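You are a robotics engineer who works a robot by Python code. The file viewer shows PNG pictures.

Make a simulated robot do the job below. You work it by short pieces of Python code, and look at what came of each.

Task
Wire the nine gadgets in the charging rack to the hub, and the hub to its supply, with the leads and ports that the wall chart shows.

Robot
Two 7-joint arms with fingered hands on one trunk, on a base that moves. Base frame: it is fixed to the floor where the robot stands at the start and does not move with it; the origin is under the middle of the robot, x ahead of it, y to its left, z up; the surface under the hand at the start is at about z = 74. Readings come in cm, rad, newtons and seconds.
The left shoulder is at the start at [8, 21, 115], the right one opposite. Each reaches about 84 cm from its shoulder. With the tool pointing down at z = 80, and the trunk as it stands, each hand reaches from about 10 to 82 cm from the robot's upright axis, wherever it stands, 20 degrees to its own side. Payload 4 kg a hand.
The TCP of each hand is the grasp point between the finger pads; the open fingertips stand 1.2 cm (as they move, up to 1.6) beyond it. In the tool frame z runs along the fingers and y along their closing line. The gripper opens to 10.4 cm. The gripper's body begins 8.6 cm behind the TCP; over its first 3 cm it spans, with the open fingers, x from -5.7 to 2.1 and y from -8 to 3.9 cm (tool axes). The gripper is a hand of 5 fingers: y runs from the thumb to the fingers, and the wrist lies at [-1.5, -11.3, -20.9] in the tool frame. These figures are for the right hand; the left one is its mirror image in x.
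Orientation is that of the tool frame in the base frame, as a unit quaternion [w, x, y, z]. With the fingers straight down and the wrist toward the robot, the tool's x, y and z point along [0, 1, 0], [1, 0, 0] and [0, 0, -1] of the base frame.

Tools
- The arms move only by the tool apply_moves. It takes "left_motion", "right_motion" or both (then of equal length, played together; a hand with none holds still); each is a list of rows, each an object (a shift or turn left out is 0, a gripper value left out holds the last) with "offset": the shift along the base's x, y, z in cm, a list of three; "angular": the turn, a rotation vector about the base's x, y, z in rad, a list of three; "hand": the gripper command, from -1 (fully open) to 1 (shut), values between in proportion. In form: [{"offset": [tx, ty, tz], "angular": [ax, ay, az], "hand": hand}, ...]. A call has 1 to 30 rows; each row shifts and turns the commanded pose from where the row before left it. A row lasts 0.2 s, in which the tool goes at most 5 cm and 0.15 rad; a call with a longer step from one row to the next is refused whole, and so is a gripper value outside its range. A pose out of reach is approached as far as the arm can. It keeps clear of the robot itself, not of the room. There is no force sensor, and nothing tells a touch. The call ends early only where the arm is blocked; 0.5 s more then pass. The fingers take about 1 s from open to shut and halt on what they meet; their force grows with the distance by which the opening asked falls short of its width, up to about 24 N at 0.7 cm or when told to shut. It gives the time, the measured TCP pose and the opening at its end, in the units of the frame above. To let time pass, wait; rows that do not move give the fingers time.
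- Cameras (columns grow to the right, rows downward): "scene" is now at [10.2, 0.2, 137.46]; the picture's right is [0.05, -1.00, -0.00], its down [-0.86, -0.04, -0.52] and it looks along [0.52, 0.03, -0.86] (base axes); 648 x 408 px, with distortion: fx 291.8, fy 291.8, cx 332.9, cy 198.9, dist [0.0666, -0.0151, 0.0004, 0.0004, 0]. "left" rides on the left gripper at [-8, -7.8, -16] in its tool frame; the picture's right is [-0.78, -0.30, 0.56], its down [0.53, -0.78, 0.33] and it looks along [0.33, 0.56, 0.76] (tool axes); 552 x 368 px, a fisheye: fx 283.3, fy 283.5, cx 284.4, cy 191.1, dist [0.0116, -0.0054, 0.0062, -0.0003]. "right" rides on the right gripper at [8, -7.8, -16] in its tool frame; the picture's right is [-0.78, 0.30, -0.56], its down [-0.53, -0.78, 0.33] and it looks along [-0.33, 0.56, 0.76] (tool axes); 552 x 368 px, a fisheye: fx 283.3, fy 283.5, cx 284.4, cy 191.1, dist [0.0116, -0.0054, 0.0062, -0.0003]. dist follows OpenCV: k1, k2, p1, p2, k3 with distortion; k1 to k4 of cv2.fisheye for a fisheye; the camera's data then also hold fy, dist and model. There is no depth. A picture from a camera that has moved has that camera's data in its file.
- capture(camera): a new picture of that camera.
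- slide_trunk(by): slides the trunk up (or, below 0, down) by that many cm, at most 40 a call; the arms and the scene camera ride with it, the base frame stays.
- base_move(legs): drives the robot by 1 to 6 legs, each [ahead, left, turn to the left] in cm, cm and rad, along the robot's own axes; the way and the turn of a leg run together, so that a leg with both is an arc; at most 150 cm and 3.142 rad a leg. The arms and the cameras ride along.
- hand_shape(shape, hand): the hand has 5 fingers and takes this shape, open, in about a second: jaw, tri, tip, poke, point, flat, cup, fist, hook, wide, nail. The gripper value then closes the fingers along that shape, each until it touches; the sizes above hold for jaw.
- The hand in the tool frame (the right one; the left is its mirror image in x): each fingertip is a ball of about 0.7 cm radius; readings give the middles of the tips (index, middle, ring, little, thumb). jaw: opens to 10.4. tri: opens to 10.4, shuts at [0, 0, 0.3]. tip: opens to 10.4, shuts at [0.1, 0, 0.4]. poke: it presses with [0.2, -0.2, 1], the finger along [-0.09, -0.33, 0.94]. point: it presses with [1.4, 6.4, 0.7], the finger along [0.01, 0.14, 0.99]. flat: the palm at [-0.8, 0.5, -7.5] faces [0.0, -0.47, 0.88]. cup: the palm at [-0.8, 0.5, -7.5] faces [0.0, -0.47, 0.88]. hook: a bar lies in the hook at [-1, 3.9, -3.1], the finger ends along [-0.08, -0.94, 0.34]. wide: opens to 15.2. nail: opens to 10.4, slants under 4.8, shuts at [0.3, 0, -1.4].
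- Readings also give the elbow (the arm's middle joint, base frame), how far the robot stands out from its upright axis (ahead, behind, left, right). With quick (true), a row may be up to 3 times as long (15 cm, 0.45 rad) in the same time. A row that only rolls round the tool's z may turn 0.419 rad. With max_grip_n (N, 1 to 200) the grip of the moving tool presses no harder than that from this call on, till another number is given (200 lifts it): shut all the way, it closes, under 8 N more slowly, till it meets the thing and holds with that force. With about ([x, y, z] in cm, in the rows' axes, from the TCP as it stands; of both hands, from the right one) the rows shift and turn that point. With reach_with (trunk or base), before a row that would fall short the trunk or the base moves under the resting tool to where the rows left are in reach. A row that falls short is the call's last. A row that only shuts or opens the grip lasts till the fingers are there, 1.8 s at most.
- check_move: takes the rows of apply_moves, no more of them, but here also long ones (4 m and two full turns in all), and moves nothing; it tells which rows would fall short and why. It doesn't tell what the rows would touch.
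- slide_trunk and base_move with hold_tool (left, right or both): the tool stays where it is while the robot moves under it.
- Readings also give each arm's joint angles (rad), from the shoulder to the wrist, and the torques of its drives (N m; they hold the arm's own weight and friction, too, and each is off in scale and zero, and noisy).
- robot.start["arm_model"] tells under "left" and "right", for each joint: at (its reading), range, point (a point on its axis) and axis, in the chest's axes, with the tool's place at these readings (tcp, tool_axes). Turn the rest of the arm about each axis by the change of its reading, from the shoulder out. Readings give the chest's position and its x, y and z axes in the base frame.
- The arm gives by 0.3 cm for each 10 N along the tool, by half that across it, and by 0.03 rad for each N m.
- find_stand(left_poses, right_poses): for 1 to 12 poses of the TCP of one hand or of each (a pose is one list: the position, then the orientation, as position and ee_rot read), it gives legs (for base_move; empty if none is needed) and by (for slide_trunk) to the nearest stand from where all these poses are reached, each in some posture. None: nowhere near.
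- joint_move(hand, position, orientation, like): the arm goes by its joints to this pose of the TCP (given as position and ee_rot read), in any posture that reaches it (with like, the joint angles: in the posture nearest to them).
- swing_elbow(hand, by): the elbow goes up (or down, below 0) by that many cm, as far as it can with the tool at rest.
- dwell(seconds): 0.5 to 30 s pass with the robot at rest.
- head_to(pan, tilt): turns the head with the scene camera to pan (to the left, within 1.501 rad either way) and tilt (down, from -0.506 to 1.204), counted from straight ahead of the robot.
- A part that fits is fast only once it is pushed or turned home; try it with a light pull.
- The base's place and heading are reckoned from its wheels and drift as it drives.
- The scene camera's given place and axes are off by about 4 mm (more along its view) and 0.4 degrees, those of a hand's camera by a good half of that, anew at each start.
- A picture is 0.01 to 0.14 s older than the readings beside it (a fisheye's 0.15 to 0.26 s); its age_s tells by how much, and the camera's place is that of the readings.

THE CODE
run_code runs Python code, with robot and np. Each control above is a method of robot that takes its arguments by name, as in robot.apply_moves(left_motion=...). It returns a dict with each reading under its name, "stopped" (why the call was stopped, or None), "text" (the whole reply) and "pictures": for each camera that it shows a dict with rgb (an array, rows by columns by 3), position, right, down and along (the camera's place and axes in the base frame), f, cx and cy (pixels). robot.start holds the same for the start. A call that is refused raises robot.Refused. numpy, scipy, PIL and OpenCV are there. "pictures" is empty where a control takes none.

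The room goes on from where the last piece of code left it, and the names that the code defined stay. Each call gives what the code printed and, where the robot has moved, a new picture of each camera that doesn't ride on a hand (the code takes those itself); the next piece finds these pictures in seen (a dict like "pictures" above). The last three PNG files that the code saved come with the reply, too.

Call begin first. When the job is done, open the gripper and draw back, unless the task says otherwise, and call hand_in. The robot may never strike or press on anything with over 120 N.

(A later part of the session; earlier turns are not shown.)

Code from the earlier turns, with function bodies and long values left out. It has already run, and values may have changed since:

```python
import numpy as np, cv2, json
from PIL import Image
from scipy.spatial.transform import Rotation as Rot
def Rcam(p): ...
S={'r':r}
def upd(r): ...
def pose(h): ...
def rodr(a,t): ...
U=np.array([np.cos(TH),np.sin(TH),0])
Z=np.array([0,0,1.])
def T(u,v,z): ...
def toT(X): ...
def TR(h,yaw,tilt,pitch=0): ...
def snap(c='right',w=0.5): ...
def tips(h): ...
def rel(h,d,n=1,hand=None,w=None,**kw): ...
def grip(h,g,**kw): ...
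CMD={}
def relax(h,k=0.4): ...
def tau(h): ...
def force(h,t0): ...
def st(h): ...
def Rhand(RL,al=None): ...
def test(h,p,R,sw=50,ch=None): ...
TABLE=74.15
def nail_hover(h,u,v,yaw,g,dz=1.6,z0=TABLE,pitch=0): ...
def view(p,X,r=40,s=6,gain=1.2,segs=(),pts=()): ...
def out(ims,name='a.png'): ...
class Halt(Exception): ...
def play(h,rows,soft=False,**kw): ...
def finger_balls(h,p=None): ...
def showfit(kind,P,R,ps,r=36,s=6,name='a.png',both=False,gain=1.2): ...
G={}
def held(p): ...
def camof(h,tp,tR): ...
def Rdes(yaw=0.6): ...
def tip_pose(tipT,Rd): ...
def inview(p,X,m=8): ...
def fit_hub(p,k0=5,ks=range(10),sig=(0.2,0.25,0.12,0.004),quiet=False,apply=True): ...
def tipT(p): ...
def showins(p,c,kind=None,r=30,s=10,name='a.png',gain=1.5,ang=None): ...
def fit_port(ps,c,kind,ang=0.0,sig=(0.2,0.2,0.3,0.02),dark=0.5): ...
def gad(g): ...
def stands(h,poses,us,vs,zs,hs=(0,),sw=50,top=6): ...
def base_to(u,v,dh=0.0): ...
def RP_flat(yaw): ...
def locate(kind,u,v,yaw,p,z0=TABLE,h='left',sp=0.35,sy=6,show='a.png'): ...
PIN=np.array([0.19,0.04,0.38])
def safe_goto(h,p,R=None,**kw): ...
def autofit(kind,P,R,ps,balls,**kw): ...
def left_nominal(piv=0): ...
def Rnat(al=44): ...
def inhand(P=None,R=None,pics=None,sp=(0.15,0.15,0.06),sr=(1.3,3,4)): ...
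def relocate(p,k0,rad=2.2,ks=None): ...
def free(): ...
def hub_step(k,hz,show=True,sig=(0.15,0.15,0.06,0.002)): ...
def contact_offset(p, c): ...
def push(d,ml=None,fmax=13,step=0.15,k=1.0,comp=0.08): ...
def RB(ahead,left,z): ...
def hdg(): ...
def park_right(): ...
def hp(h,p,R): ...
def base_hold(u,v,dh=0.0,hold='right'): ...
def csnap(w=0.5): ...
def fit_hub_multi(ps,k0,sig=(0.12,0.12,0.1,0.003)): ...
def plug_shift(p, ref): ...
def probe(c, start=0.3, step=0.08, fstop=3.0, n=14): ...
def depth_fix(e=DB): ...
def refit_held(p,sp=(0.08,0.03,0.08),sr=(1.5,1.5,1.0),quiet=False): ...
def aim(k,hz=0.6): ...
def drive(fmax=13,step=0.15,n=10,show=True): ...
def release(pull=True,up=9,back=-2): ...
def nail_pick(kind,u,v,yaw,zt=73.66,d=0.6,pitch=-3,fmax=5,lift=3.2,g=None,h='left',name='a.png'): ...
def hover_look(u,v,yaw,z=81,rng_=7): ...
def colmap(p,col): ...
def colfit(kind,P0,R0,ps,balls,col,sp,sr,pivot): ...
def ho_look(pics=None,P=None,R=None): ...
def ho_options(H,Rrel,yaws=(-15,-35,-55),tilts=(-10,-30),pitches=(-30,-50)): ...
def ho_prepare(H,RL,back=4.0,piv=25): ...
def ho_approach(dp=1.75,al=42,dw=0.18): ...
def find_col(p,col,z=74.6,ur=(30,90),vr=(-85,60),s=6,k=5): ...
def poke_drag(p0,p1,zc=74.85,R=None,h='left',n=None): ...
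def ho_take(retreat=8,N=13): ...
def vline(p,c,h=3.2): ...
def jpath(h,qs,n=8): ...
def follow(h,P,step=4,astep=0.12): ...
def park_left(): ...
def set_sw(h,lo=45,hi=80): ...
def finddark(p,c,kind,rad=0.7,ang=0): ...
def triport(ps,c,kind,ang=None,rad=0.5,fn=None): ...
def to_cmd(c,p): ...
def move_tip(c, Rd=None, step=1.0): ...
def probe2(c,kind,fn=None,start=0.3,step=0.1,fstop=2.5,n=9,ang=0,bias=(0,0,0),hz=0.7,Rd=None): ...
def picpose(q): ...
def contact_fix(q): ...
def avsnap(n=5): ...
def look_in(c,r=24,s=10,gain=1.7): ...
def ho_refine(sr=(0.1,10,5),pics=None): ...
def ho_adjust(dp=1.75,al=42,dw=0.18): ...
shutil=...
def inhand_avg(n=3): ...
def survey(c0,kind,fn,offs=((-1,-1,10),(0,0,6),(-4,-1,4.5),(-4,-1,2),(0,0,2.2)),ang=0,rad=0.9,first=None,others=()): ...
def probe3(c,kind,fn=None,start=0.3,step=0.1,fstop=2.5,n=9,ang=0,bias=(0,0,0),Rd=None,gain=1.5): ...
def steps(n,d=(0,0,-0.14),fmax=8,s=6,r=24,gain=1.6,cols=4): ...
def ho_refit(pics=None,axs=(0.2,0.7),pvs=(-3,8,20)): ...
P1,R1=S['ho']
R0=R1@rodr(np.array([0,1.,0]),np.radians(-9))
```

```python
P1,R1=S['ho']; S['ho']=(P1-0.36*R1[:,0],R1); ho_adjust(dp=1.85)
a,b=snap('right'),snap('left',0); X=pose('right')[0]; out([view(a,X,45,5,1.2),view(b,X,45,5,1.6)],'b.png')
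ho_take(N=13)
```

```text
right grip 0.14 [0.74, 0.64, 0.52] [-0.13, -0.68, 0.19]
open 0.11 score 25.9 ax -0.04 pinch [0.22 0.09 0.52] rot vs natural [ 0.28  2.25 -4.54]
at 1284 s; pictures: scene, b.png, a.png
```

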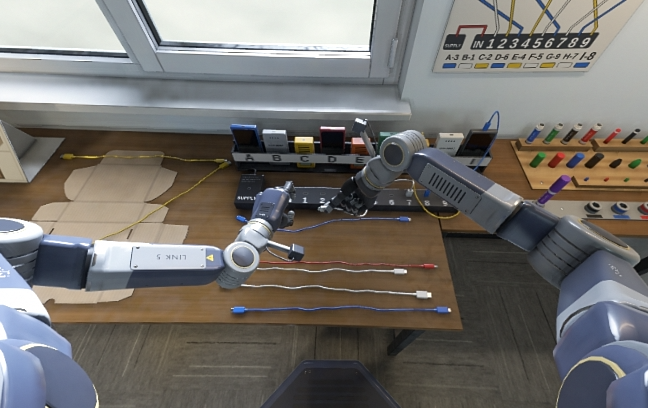

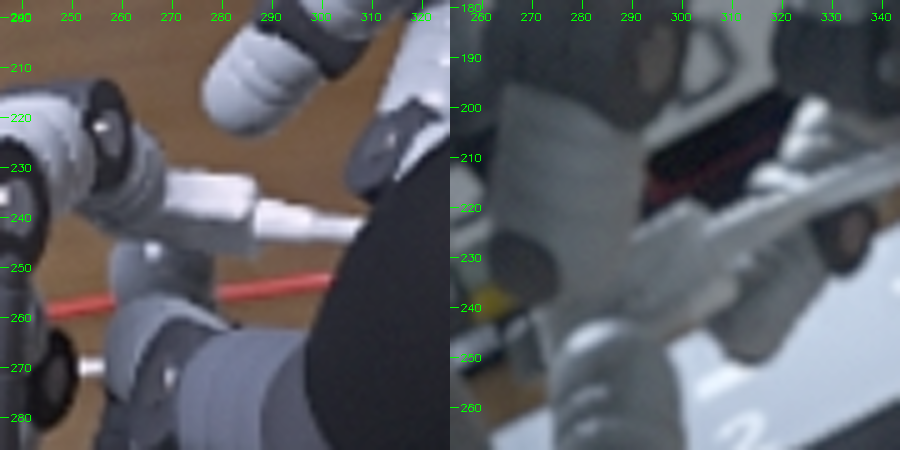

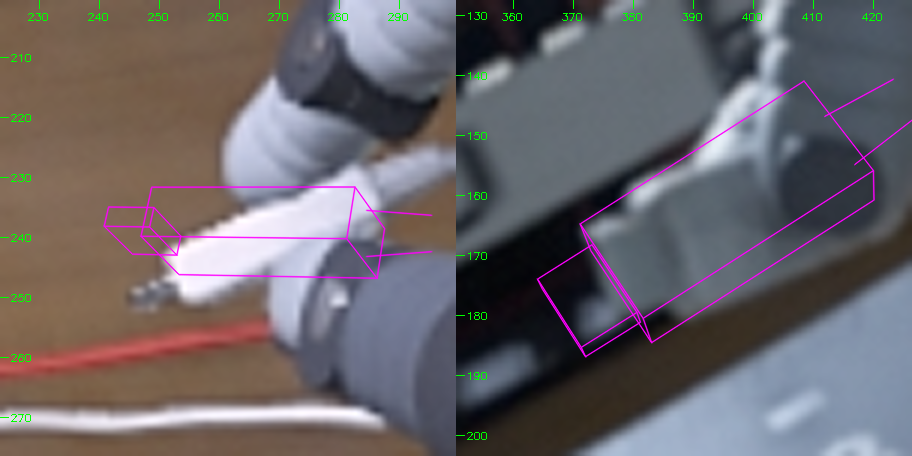

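```python
rel('left',(-2,14,8),5)
R=rodr(U,np.radians(-42))@CMD['right'][1]; t=T(50.5,-35.5,77.2); print(test('right',t,R,sw=60)); hp('right',t,R)
safe_goto('right',t+Z*4,R,step=1.5,astep=0.06); safe_goto('right',t,R,step=1); st('right'); print(tips('right'))
p=snap('right'); out([view(p,pose('right')[0],60,6,1.2),view(snap('scene',0),t,40,9)])
```

```text
(True, array([-0.08,  0.94, -1.28,  0.92,  0.74, -1.59,  1.86]), 0.42, 59)
right {'lit': [50, -43, 81], 'litk': [51, -44, 85], 'idxk': [57, -40, 82], 'thb': [53, -34, 84], 'wrist': [51, -33, 101], 'cam': [59, -28, 95]}
right tcp [ 50.32 -35.4   77.34] q [-0.06  1.11 -1.63  0.94  1.06 -1.46  1.98] elb [ 37.77 -59.04 109.5 ] sw 80 open 0.11
[[ 51.04 -35.25  76.65]
 [ 49.68 -35.13  77.47]]
at 1290 s; pictures: scene, a.png
```

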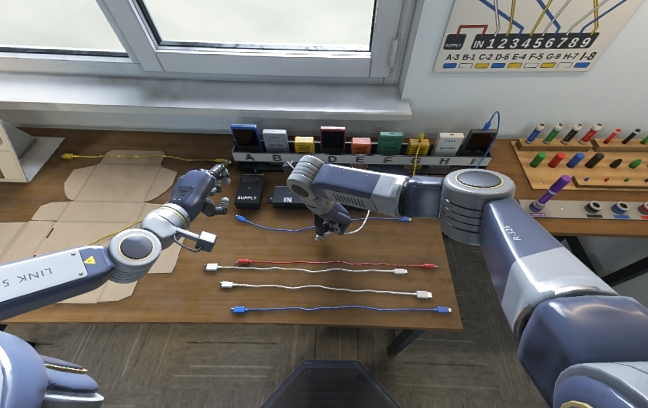

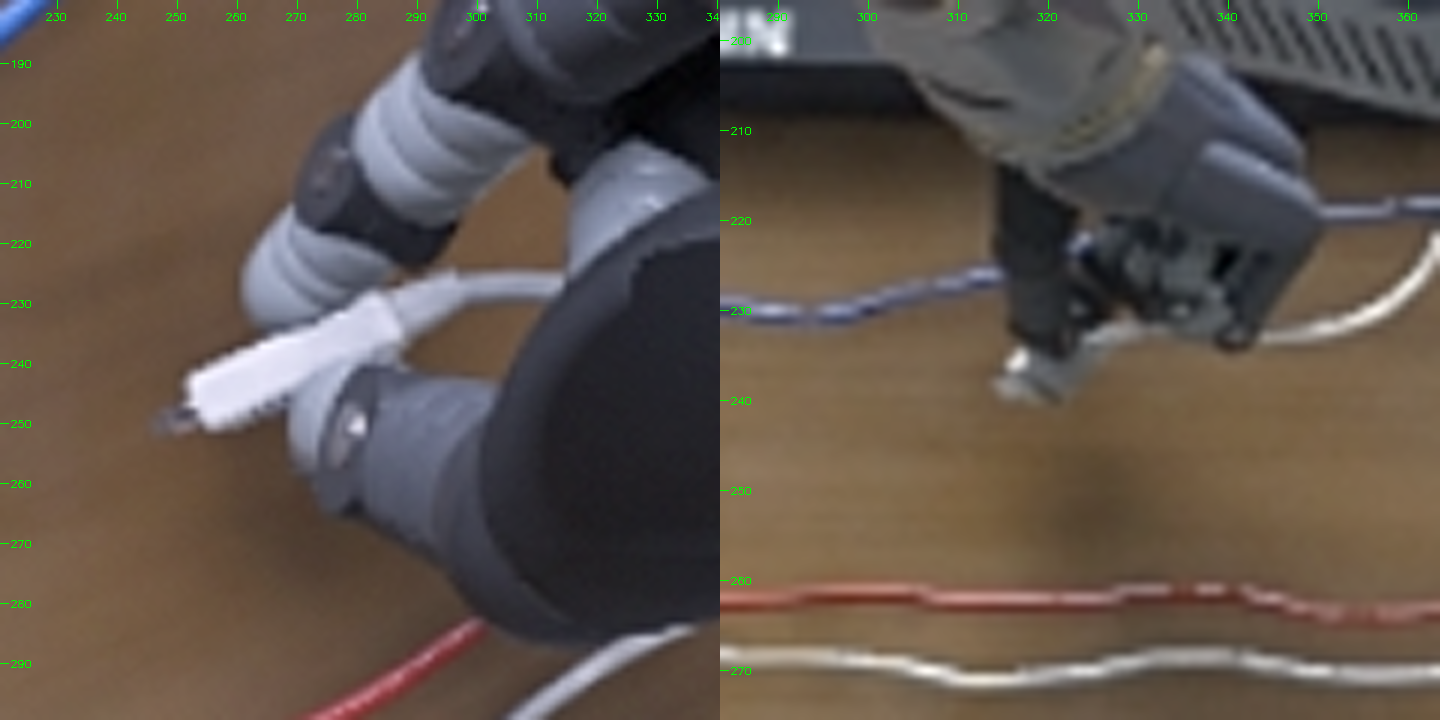

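```python
rel('right',(0.3,0,-1.4),3); grip('right',0.45,max_grip_n=200); rel('right',(1.0,0,0.5),2); rel('right',(0,0,9),5)
safe_goto('right',T(53,-52,100),TR('right',20,0,-15)); park_right(); set_sw('right')
p=hover_look(49.5,-33.5,20); set_sw('left')
```

```text
right tcp [ 51.34 -67.67 106.05] q [ 1.45  0.99 -1.14  1.98  1.16 -1.22  0.18] elb [ 12.38 -83.32 105.86] sw 49 open 2.84
left tcp [ 49.31 -30.33  81.25] q [ 0.35  1.22 -2.09  1.67  0.46 -1.41  2.07] elb [ 37.44  -5.68 113.49] sw 94 open 2.65
left tcp [ 49.31 -30.36  81.27] q [ 0.51  0.85 -1.81  1.67  0.13 -1.53  1.69] elb [ 29.91  -3.9  103.76] sw 63 open 2.65
at 1307 s; pictures: scene, b.png
```

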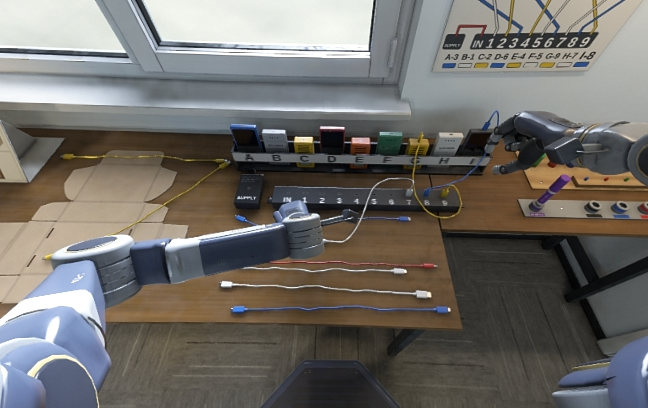

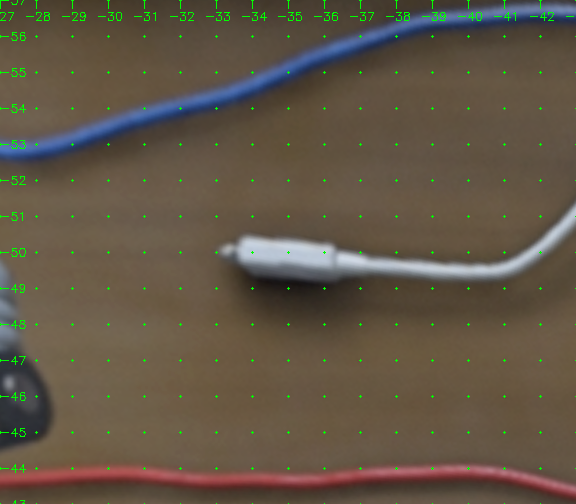

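```python
def tip_over(u,v,yaw,side='thumb',hgt=1.35,travel=1.5,g=0.35):
    R=TR('left',yaw,0,-3); grip('left',g,max_grip_n=200); f=np.array(S['r']['left_fingertips'][4 if side=='thumb' else 0]); sg=1 if side=='thumb' else -1
    y=R[:,1].copy(); y[2]=0; y/=np.linalg.norm(y); t=T(u,v,TABLE+hgt)-sg*1.45*y-R@f
    safe_goto('left',t+Z*3,R); safe_goto('left',t,R,step=1); a=snap('left')
    play('left',[{'offset':(sg*y*travel/5).tolist()}]*5); b=snap('left'); rel('left',(0,0,4),3); c=snap('left')
    out([view(q,T(u,v,74.5),45,4,1.3) for q in (a,b,c)])
tip_over(49.75,-35,-5)
p=hover_look(50.5,-33.7,-5)
```

```text
left tcp [ 51.82 -30.89  80.92] q [ 0.63  1.   -1.93  1.66  0.25 -1.1   1.39] elb [ 31.07  -0.02 107.77] sw 76 open 3.31
at 1315 s; pictures: scene, a.png, b.png
```

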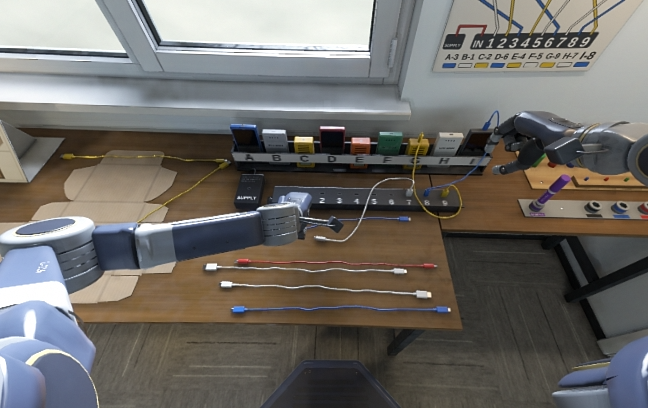

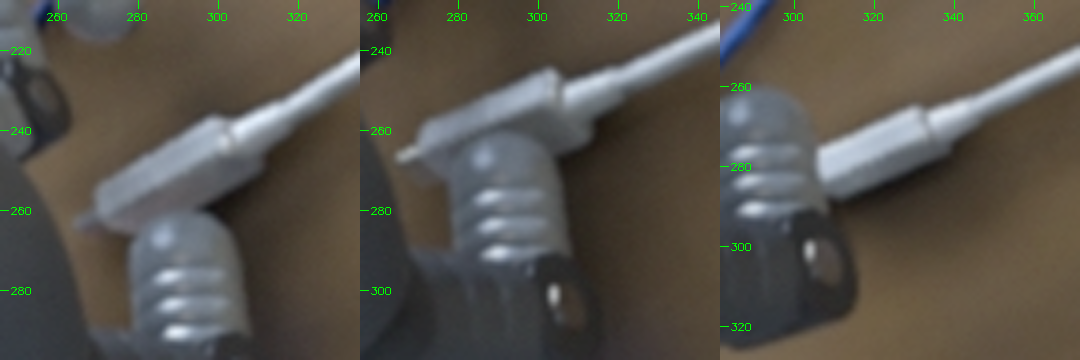

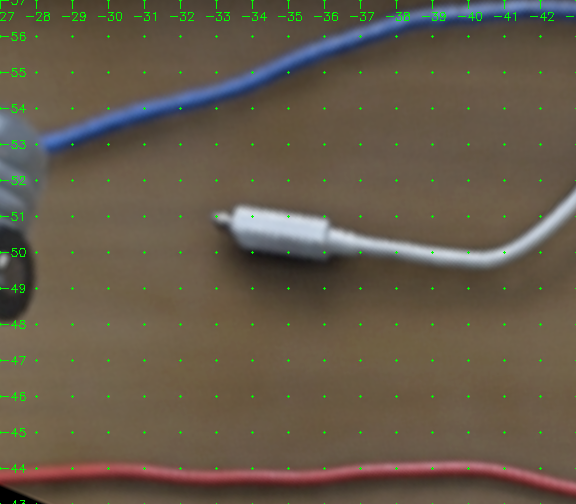

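```python
def roll_over(u,v,yaw,side='thumb',top=1.15,g=0.3):
    R=TR('left',yaw,0,-3); grip('left',g,max_grip_n=200); f=np.array(S['r']['left_fingertips'][4 if side=='thumb' else 0]); sg=1 if side=='thumb' else -1
    y=R[:,1].copy(); y[2]=0; y/=np.linalg.norm(y); y*=sg; t=T(u,v,TABLE+top+0.45)+0.05*y-R@f
    safe_goto('left',t+Z*2,R); safe_goto('left',t,R,step=0.6); a=snap('left')
    play('left',[{'offset':(y*0.3).tolist()}]*2+[{'offset':(y*0.3-Z*0.15).tolist()}]*3); b=snap('left'); rel('left',(0,0,4),3); c=snap('left')
    out([view(q,T(u,v,74.5),45,4,1.3) for q in (a,b,c)])
roll_over(50.45,-34.8,-8)
p=hover_look(51.3,-33.5,-8)
```

```text
left tcp [ 52.64 -30.58  81.06] q [ 0.65  1.03 -1.93  1.65  0.28 -1.03  1.33] elb [ 31.09   0.6  108.02] sw 78 open 3.63
at 1323 s; pictures: scene, a.png, b.png
```

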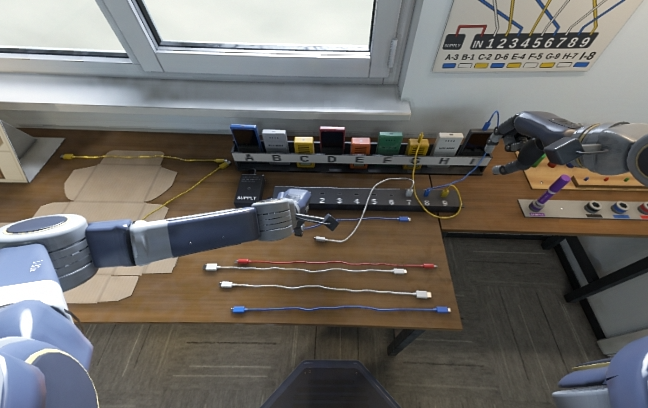

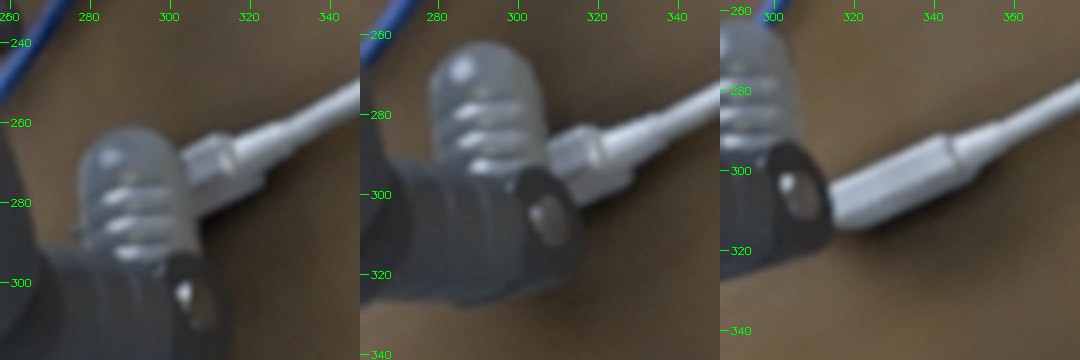

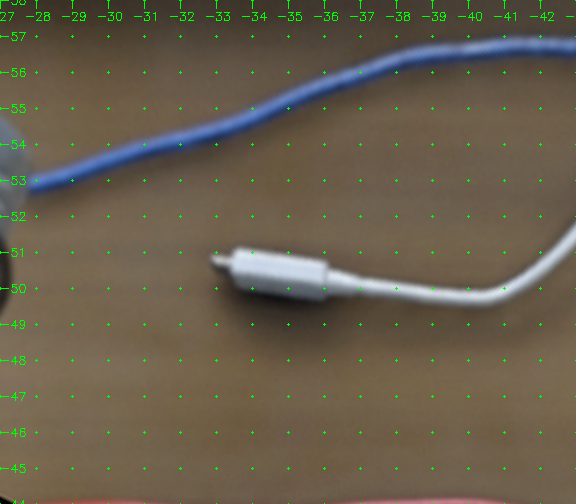

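```python
def roll_over(u,v,yaw,side='thumb',top=1.15,g=0.5,press=0.6):
    R=TR('left',yaw,0,-3); grip('left',g,max_grip_n=200); k=4 if side=='thumb' else 0; f=np.array(S['r']['left_fingertips'][k]); sg=1 if side=='thumb' else -1
    y=R[:,1].copy(); y[2]=0; y/=np.linalg.norm(y); y*=sg; t=T(u,v,TABLE+top+0.7-press)-0.1*y-R@f
    safe_goto('left',t+Z*2,R); safe_goto('left',t+Z*1,R,step=0.6); upd(robot.dwell(seconds=0.5)); t0=tau('left'); rel('left',(0,0,-1),3); a=snap('left'); print(force('left',t0),tips('left'))
    play('left',[{'offset':(y*0.3).tolist()}]*2+[{'offset':(y*0.3-Z*0.1).tolist()}]*3); b=snap('left'); print(force('left',t0),tips('left')); rel('left',(0,0,4),3); c=snap('left')
    out([view(q,T(u,v,74.5),45,4,1.3) for q in (a,b,c)])
roll_over(50.4,-34.8,-8,g=0.4)
p=hover_look(51.3,-33.5,-8)
```

```text
[-0.9   0.59 10.36] [[ 54.8  -35.61  76.03]
 [ 50.25 -34.83  76.04]]
[-3.59  1.37 16.83] [[ 56.25 -35.61  76.02]
 [ 51.72 -35.03  75.87]]
left tcp [ 52.5  -30.59  81.21] q [ 0.65  1.03 -1.93  1.66  0.28 -1.03  1.32] elb [ 30.59   0.72 108.38] sw 78 open 3.19
at 1334 s; pictures: scene, a.png, b.png
```

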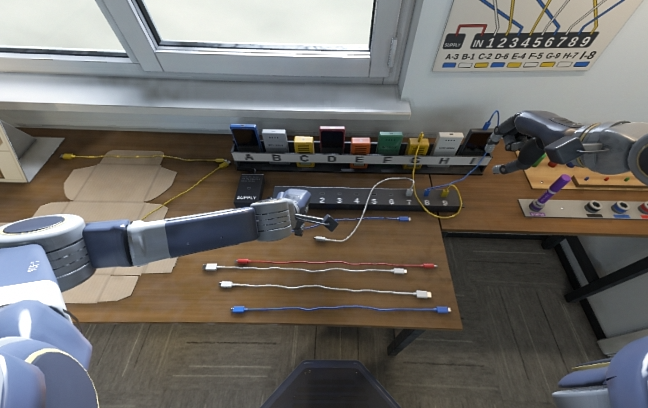

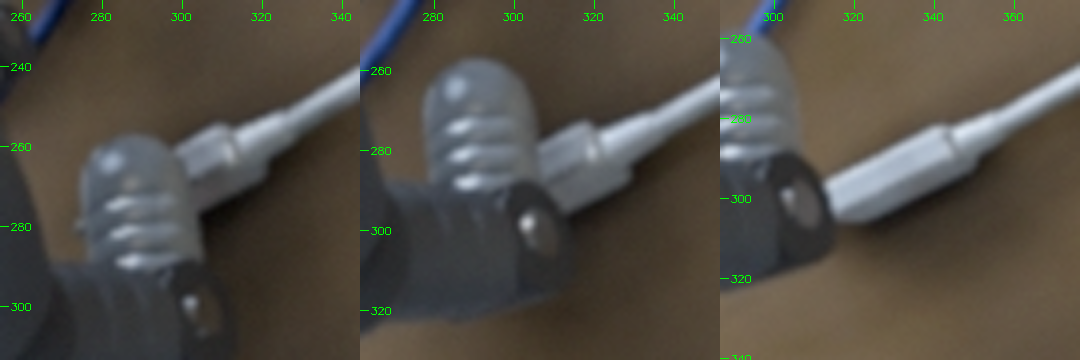

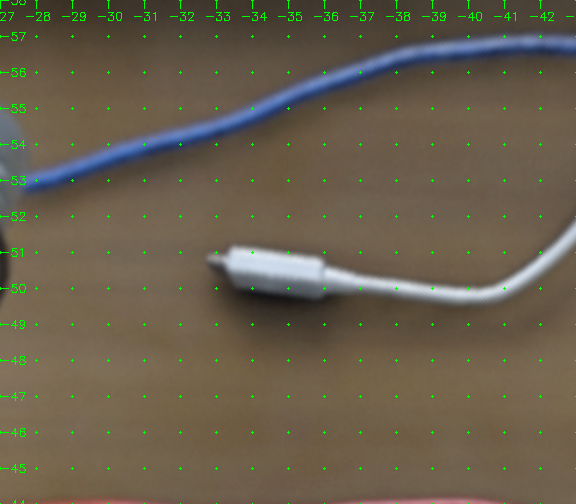

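```python
upd(robot.hand_shape(shape='poke',hand='left')); upd(robot.dwell(seconds=0.6))
def poke_tip(u,v,yaw,sg=1,hgt=1.15):
    R=TR('left',yaw,0,-15); f=np.array(S['r']['left_fingertips'][0]); y=RP_flat(yaw)[:,1]*sg; t=T(u,v,TABLE+hgt)-1.4*y-R@f
    safe_goto('left',t+Z*3,R); safe_goto('left',t,R,step=0.8); a=snap('left'); print(tips('left')[0])
    play('left',[{'offset':(y*0.25).tolist()}]*2+[{'offset':(y*0.25+Z*0.1).tolist()}]*2); b=snap('left'); print(tips('left')[0])
    play('left',[{'offset':(y*0.25).tolist()}]*4); c=snap('left'); print(tips('left')[0]); rel('left',(0,0,4),3); d=snap('left')
    out([view(q,T(u,v,74.5),40,4,1.3) for q in (a,b,c,d)])
poke_tip(50.4,-34.7,-8)
p=hover_look(51.3,-33.5,-8)
```

```text
[ 49.01 -34.51  75.08]
[ 49.97 -34.48  75.46]
[ 50.71 -34.64  75.43]
left tcp [ 52.9  -30.66  80.98] q [ 0.64  1.02 -1.92  1.63  0.28 -1.03  1.32] elb [ 30.74   0.17 108.12] sw 77 open 0.0
at 1345 s; pictures: scene, a.png, b.png
```

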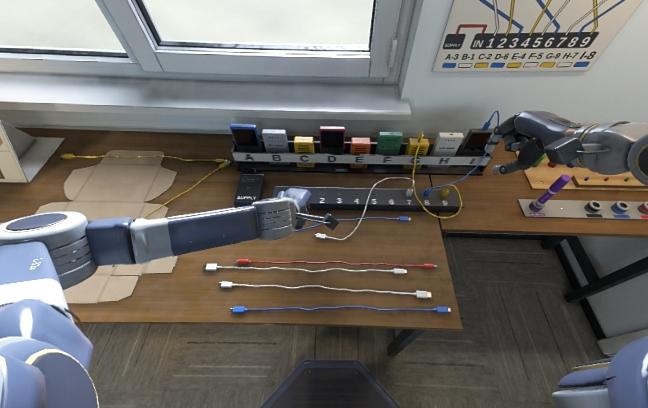

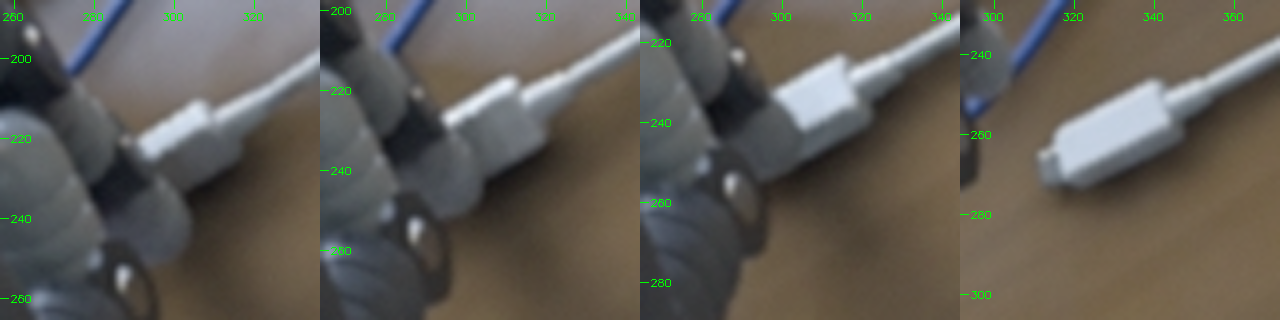

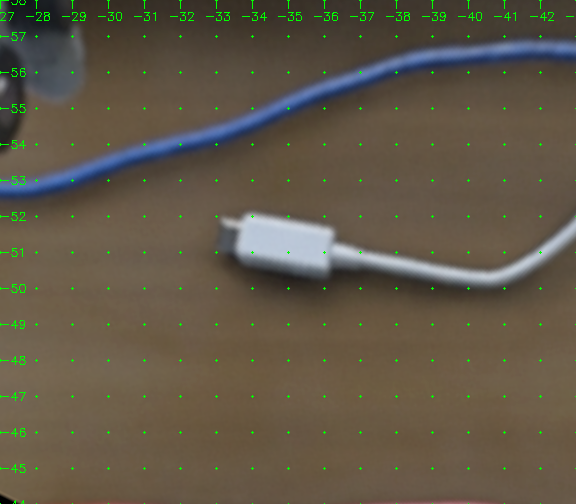

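```python
def nail_pick2(kind,u,v,yaw,zt=73.2,d=0.6,pitch=-3,fmax=5,lift=3.2,g=None,z0=TABLE,name='a.png'):
    h='left'; g=g or {'A':0.5,'C':0.6,'O':0.58}[kind]; zt=zt+(z0-TABLE)
    a=RP_flat(yaw)[:,0]; c=toT(T(u,v,0)-d*a); nail_hover(h,c[0],c[1],yaw,g,dz=1.6,z0=zt+0.5,pitch=pitch)
    p=snap(h); relax(h,0.3); p.update(camof(h,*CMD[h])); p['tool']=(CMD[h][0],CMD[h][1])
    u2,v2,y2=locate(kind,u,v,yaw,p,z0=z0,sp=0.2,sy=2,show=None); e=np.array([u2-u,v2-v])
    if np.linalg.norm(e)<0.7: rel(h,(e[0],e[1],0))
    else: print('correction refused',e)
    rel(h,(0,0,zt+0.45-CMD[h][0][2]),2); upd(robot.dwell(seconds=0.5)); t0=tau(h); e0=pose(h)[0][2]-CMD[h][0][2]
    rel(h,(0,0,-0.45),2); p0=snap(h); e1=pose(h)[0][2]-CMD[h][0][2]
    print('corr',e,'touch: lag %.2f %.2f'%(e0,e1),force(h,t0),tips(h)[:,2])
    if e1>0.45:
        out([view(p0,p0['tool'][0]-p0['tool'][1][:,2],70,5,1.3)],name); raise Halt('stands on something')
    print('grip',grip(h,1.0,max_grip_n=fmax)); p1=snap(h)
    rel(h,(0,0,lift),4); p2=snap(h); print('lifted, opening',S['r'][h+'_opening']); G['kind']=kind
    out([view(p,p['tool'][0]-p['tool'][1][:,2],45,4,1.3) for p in (p0,p1,p2)],name)
upd(robot.hand_shape(shape='nail',hand='left')); grip('left',0.6,max_grip_n=200); p=snap('left')
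u,v,yw=locate('C',51.45,-33.6,-8,p,show=None); nail_pick2('C',u,v,yw)
```

```text
plug at [ 51.52 -33.63  74.47] yaw -9.5 score 32.9
plug at [ 51.48 -33.64  74.48] yaw -9.7 score 22.1
corr [-0.04 -0.01] touch: lag 0.00 0.12 [ 0.6  -1.16  1.42] [74.85 74.73]
grip 0.97
lifted, opening 0.79
at 1357 s; pictures: scene, a.png
```

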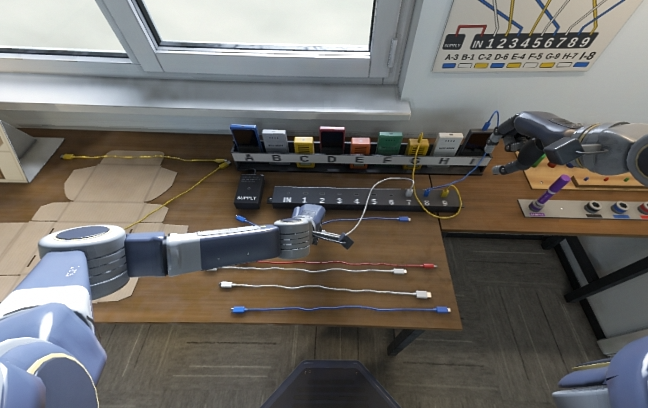

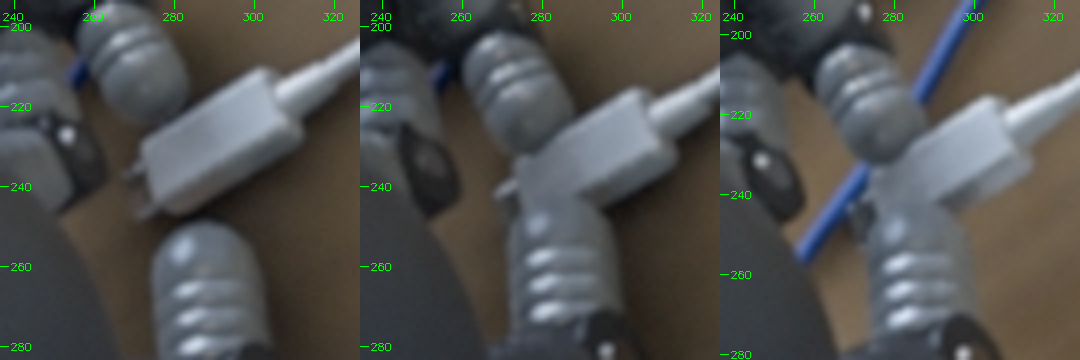

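```python
def ho_prepare(H,RL,back=4.0,piv=8):
    safe_goto('left',H,RL,step=2,astep=0.07); st('left')
    if S['r']['left_opening']<0.25: raise Halt('lost')
    grip('right',0.47,max_grip_n=200)
    Rq=RL@rodr(np.array([0,1.,0]),np.radians(piv)); RR=Rhand(Rq); t=H-RL[:,2]*0.6-Rq[:,0]*1.0-RR@PIN
    safe_goto('right',t-10*RR[:,2],RR); safe_goto('right',t-back*RR[:,2],RR,step=2); st('right')
    ho_fit(); P1,R1=S['ho']; RR=R1@Rnat(42).T; print('a',toT(R1[:,0])); hp('right',P1-1.5*R1[:,0]-3*RR[:,2],RR)
def ho_fit(pics=None,xs=(0.55,0.95),pvs=(0,8,18)):
    if pics is None: pl_=snap('left'); pr_=snap('right',0)
    else: pr_,pl_=pics
    balls=finger_balls('left')+finger_balls('right'); best=None
    c=camof('left',np.zeros(3),np.eye(3)); RLm=Rcam(pl_)@Rcam(c).T; pL=pl_['position']-RLm@c['position']
    for x in xs:
        for pv in pvs:
            R0=RLm@Rot.from_rotvec(np.radians([-6,pv,2])).as_matrix(); P0=pL+RLm@np.array([-0.25,-0.14,-0.85 if G['kind']!='O' else -0.7])+(x+0.25)*R0[:,0]
            P,R=autofit(G['kind'],P0,R0,[pr_,pl_],balls,sp=(0.12,0.08,0.12),sr=(2.5 if G['kind']!='O' else 0.1,3,2.5),pivot=(-1.3,0,0),N=400,quiet=True,sax=0.1)
            if best is None or S['score']>best[0]: best=(S['score'],P,R,S['ax'])
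    S['ax']=best[3]; P1,R1=best[1:3]; S['ho']=(P1,R1); S['pics']=(pr_,pl_)
    print('score %.1f'%best[0],'in left tool',(P1-pL)@RLm,'rot',np.degrees(Rot.from_matrix(RLm.T@R1).as_rotvec()),'ax %.2f'%best[3],'open',S['r']['left_opening']); showfit(G['kind'],P1,R1,[pr_,pl_],r=40,s=6,gain=1.2)
G['col']='white'; ho_prepare(T(53,-35,87),TR('left',hdg()-20,-10,-35))
```

```text
left tcp [ 53.22 -34.96  87.18] q [ 0.98  0.8  -2.1   1.75 -0.67 -0.68  1.74] elb [ 22.17   2.36 102.57] sw 64 open 0.86
right tcp [ 54.03 -39.4   89.38] q [ 0.52  0.88 -1.16  1.26  1.25 -1.36  1.39] elb [ 29.61 -71.49 103.29] sw 48 open 2.77
score 22.6 in left tool [ 0.79 -0.21 -1.44] rot [-7.44 18.49  2.34] ax -0.38 open 0.86
a [0.18 0.98 0.1 ]
right {'lit': [53, -45, 85], 'litk': [54, -49, 87], 'idxk': [60, -44, 89], 'thb': [56, -42, 95], 'wrist': [53, -55, 105], 'cam': [61, -47, 107]}
at 1366 s; pictures: scene, a.png
```

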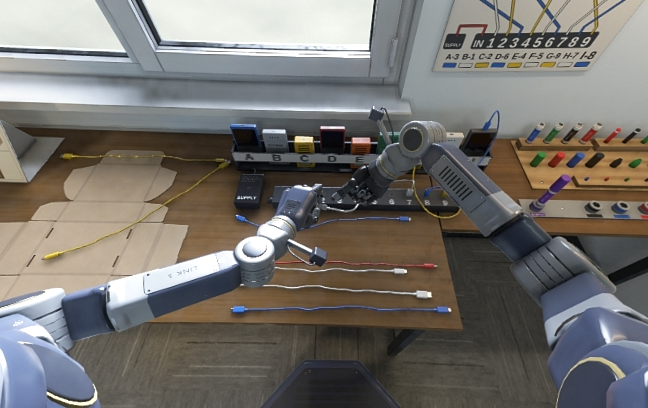

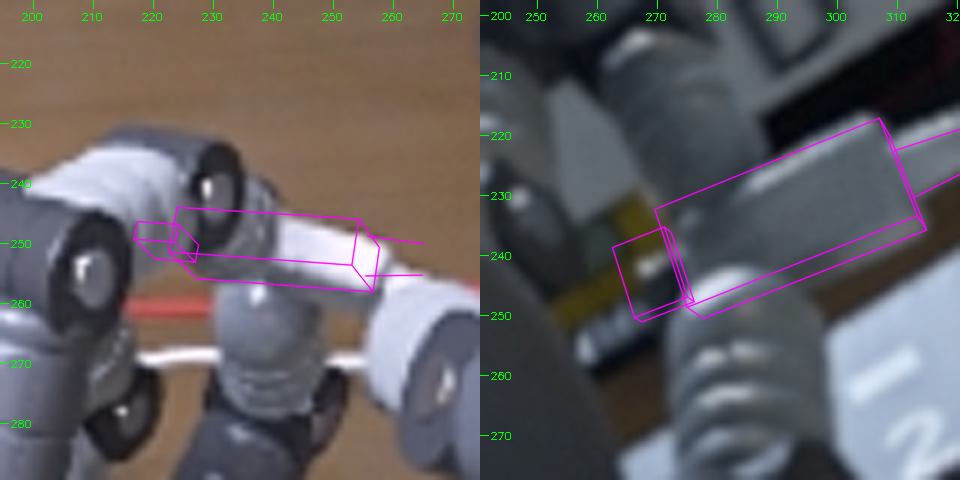

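```python
ho_fit(S['pics'],xs=(0.7,),pvs=(5,)); shutil.copy('a.png','c.png')
ho_approach(dp=1.65,al=42)
```

```text
score 22.6 in left tool [ 0.65 -0.13 -0.9 ] rot [-7.96  2.89  4.24] ax -0.24 open 0.86
Traceback (most recent call last):
  File "code232", line 1, in <module>
    ho_fit(S['pics'],xs=(0.7,),pvs=(5,)); shutil.copy('a.png','c.png')
                                          ^^^^^^
NameError: name 'shutil' is not defined. Did you forget to import 'shutil'?
at 1366 s; pictures: a.png
```

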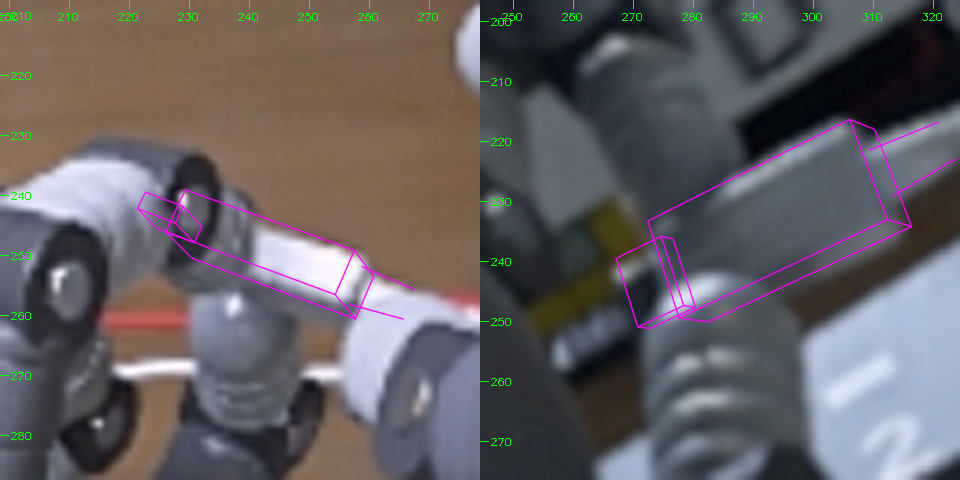

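```python
import shutil
ho_approach(dp=1.6,al=42)
```

```text
left opening 0.7
at 1369 s; pictures: scene, b.png
```

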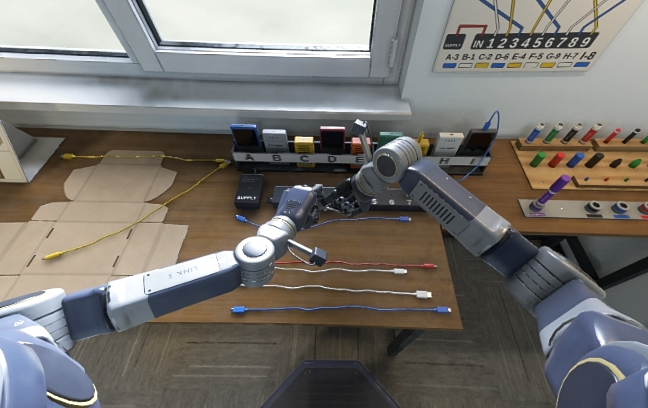

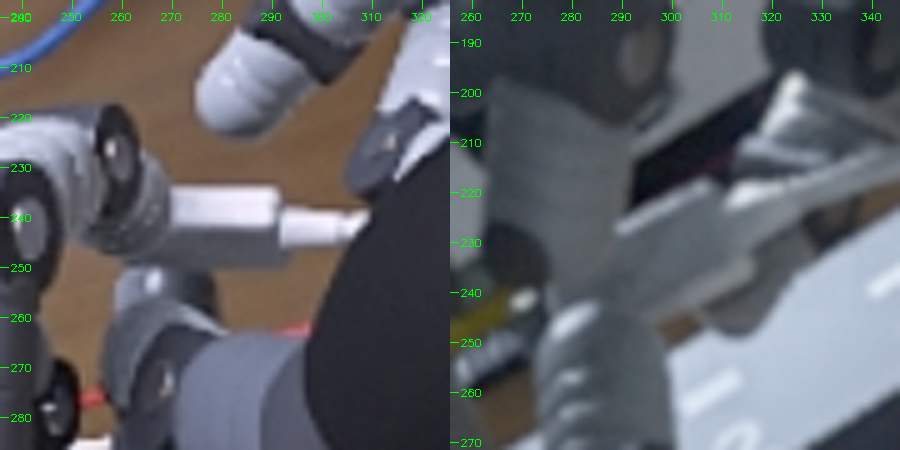

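```python
R1=S['ho'][1]; play('right',[{'offset':(-0.12*R1[:,0]).tolist()}]); ho_take(N=13)
```

```text
right grip 0.12 [0.16, 0.6, 0.4] [-0.06, -1.13, 0.27]
open 0.13 score 40.2 ax -0.14 pinch [-0.11  0.03  0.77] rot vs natural [ 0.03  1.49 -1.9 ]
at 1377 s; pictures: scene, a.png
```

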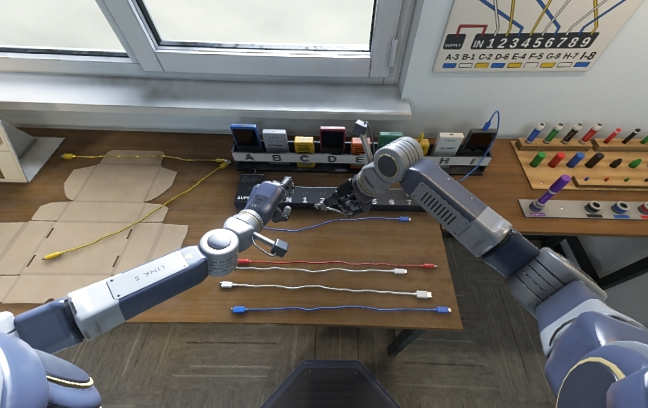

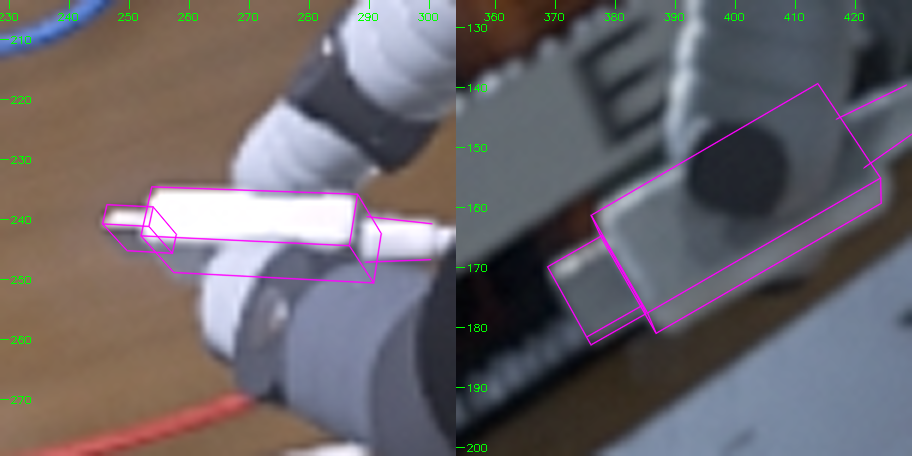

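```python
def carry(c0,via1=None,via2=None,h0=9,ang=0):
    inhand_avg(); park_left(); t=toT(CMD['right'][0]); c0=np.array(c0,float)
    tp,tR=tip_pose(c0+[-4,0,h0],Rdes(ang))
    safe_goto('right',T(*(via1 if via1 is not None else (t[0]+3,0.6*t[1]+0.4*c0[1],98))),step=2.5)
    safe_goto('right',T(*(via2 if via2 is not None else (63,0.1*t[1]+0.9*c0[1],102))),tR,step=2,astep=0.08); set_sw('right',45,75)
    safe_goto('right',tp,tR,step=2); p=snap('right'); Image.fromarray(p['rgb']).resize((828,552),Image.LANCZOS).save('b.png'); return p
cH=np.array([77.4,-71.8,88.1]); p=carry(cH); cH=survey(cH,'C',finddark,first=p)
```

```text
depths [21.05 20.97 20.96 20.82]
right tcp [ 62.87 -68.36 101.94] q [ 0.67  1.21 -1.37  1.56  0.18 -1.66  0.56] elb [ 32.06 -77.61 111.14] sw 68 open 0.13
tri [ 77.29 -71.72  88.04] d [-0.11  0.08 -0.06] res [0.077, 0.063, 0.055, 0.057, 0.128, 0.021] sc [102, 94, 95, 100, 52, 75]
autofit shift [-0.01 -0.   -0.04] rot [ 0.03  1.19 -0.09] ax -0.00 score 8.5
tilt [-0.03 -0.01 -1.  ] yaw -0.18299712984707978
at 1406 s; pictures: scene, b.png, a.png
```

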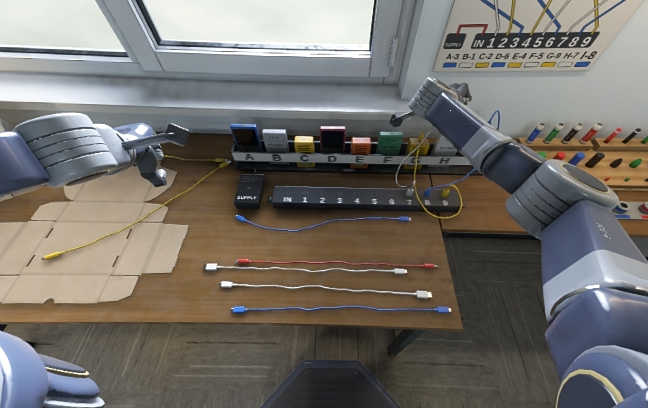

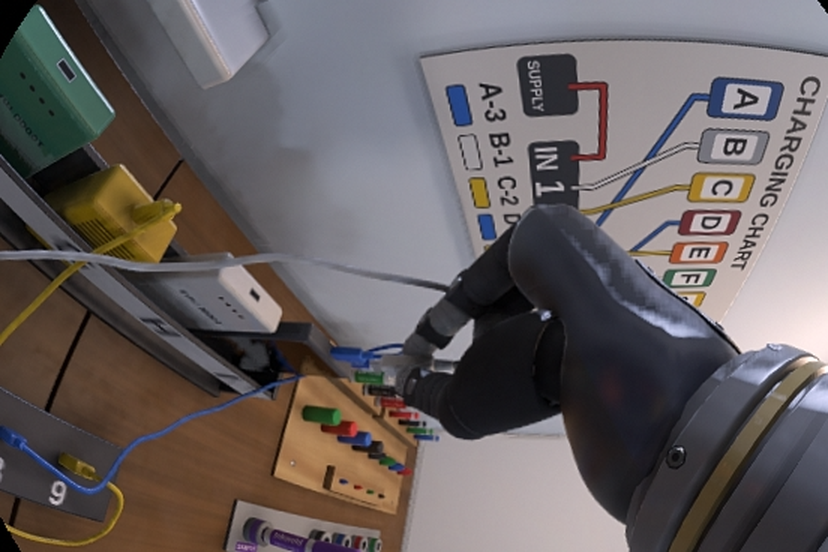

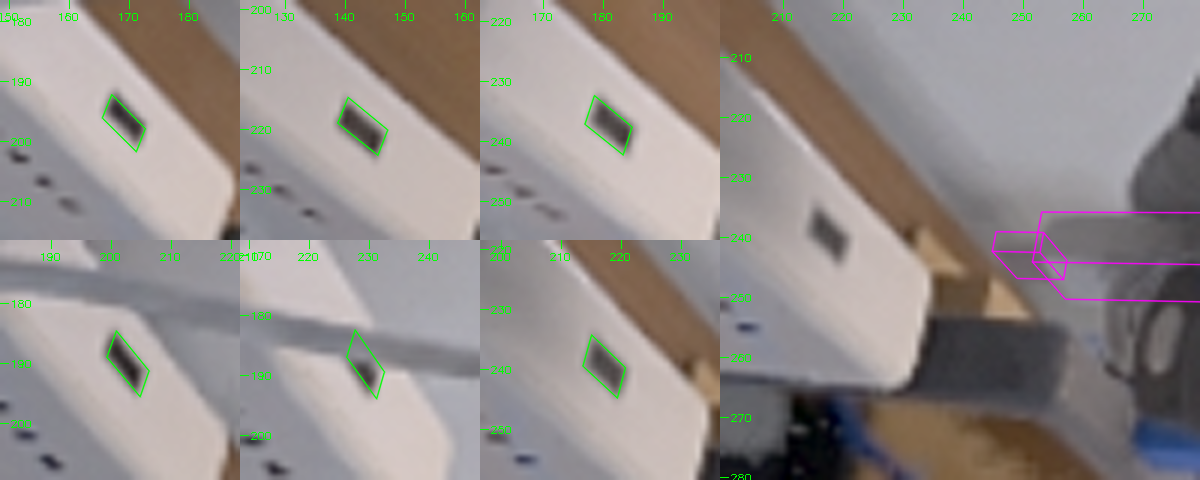

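```python
def probe(c,start=0.3,step=0.1,fstop=2.5,n=12):
    h='right'; cm=camof(h,*CMD[h]); d=c-tipT(cm); rel(h,d+[0,0,start+0.2],max(1,int(np.linalg.norm(d+[0,0,start+0.2])/0.7))); rel(h,(0,0,-0.2))
    ref=csnap(); t0=tau(h); S['t0']=t0; S['ref']=ref; log=[]
    for i in range(n):
        rel(h,(0,0,-step)); p=csnap(); f=force(h,t0); log.append((tipT(p)[2]-c[2],f[2]))
        if f[2]>fstop and i>1: break
    print(np.array(log).T); S['last']=p; return np.array(log)
q=probe3(cH,'C',Rd=Rdes(0),gain=1.3)
```

```text
pic-CMD sd [0.05 0.06 0.06] local [ 0.15 -0.07  0.  ] 51 tilt [-0.02  0.   -1.  ]
[[ 0.2   0.1   0.   -0.1  -0.2  -0.3 ]
 [-0.06  0.02  0.76  0.94  2.33  3.24]]
at 1419 s; pictures: scene, a.png
```

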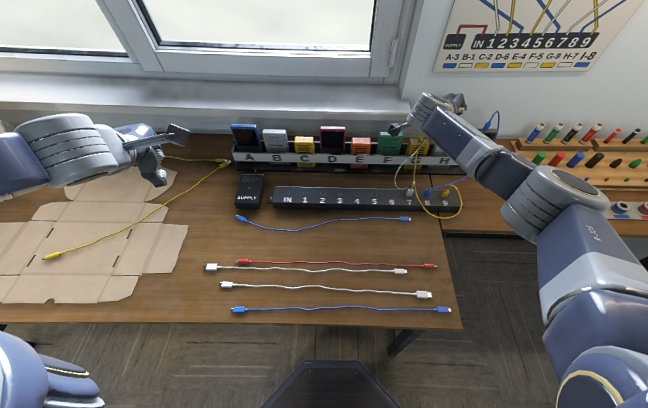

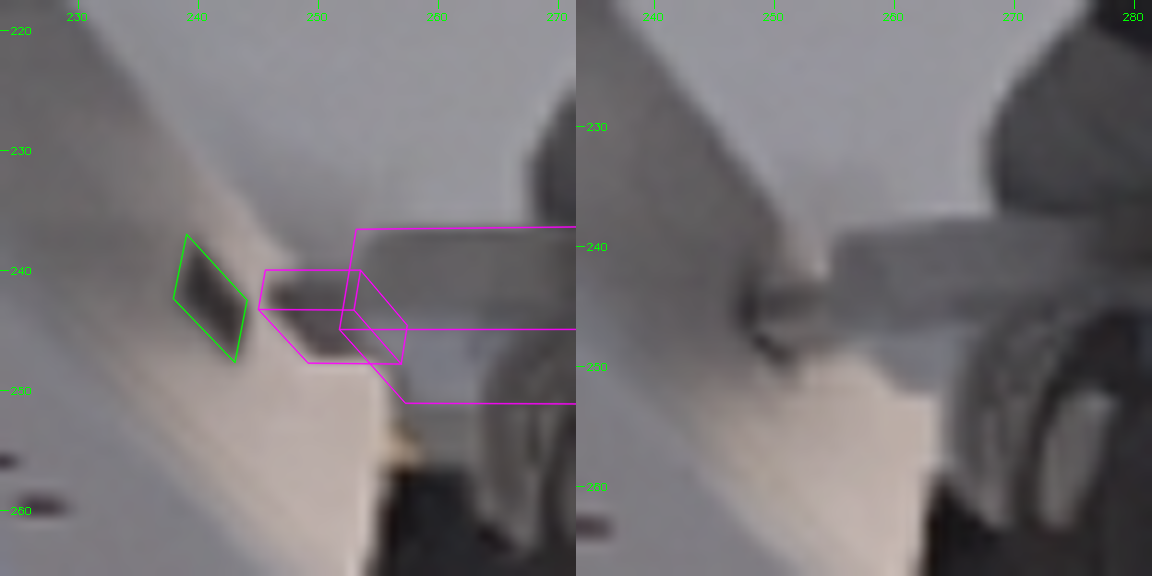

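```python
rel('right',(-0.1,0,0)); steps(8,d=(-0.015,0,-0.14),fmax=9,gain=1.4)
```

```text
[[1.3 1.7 1.5 0.2 0.2]
 [0.2 0.7 0.9 1.8 2.4]
 [4.8 5.9 6.5 8.6 9.4]] thumb [-0.3, -1.03, 0.15] idx [0.1, 0.58, 0.45]
at 1424 s; pictures: scene, a.png
```

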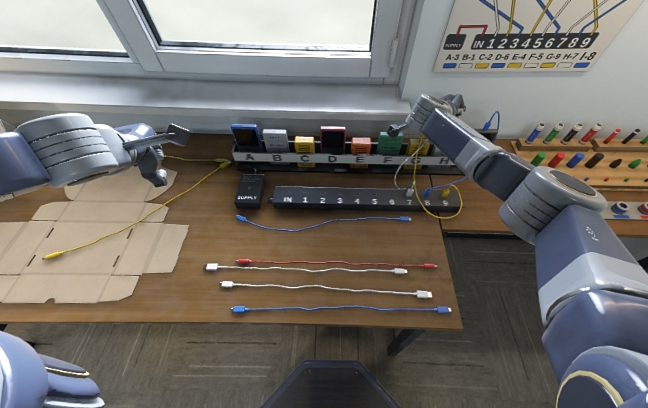

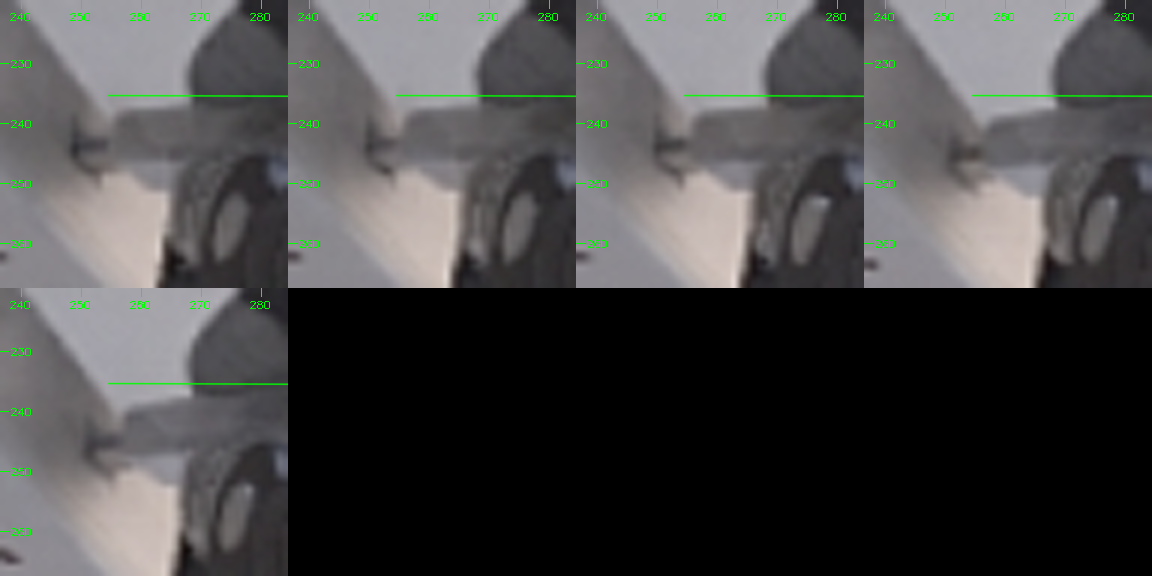

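```python
rel('right',(0,0,0.2)); steps(3,d=(-0.14,0.03,0),fmax=20,gain=1.4,s=8)
```

```text
[[2.5 3.  2.9]
 [1.9 0.9 1.2]
 [7.8 7.5 9.4]] thumb [-0.3, -1.03, 0.15] idx [0.05, 0.54, 0.38]
at 1428 s; pictures: scene, a.png
```

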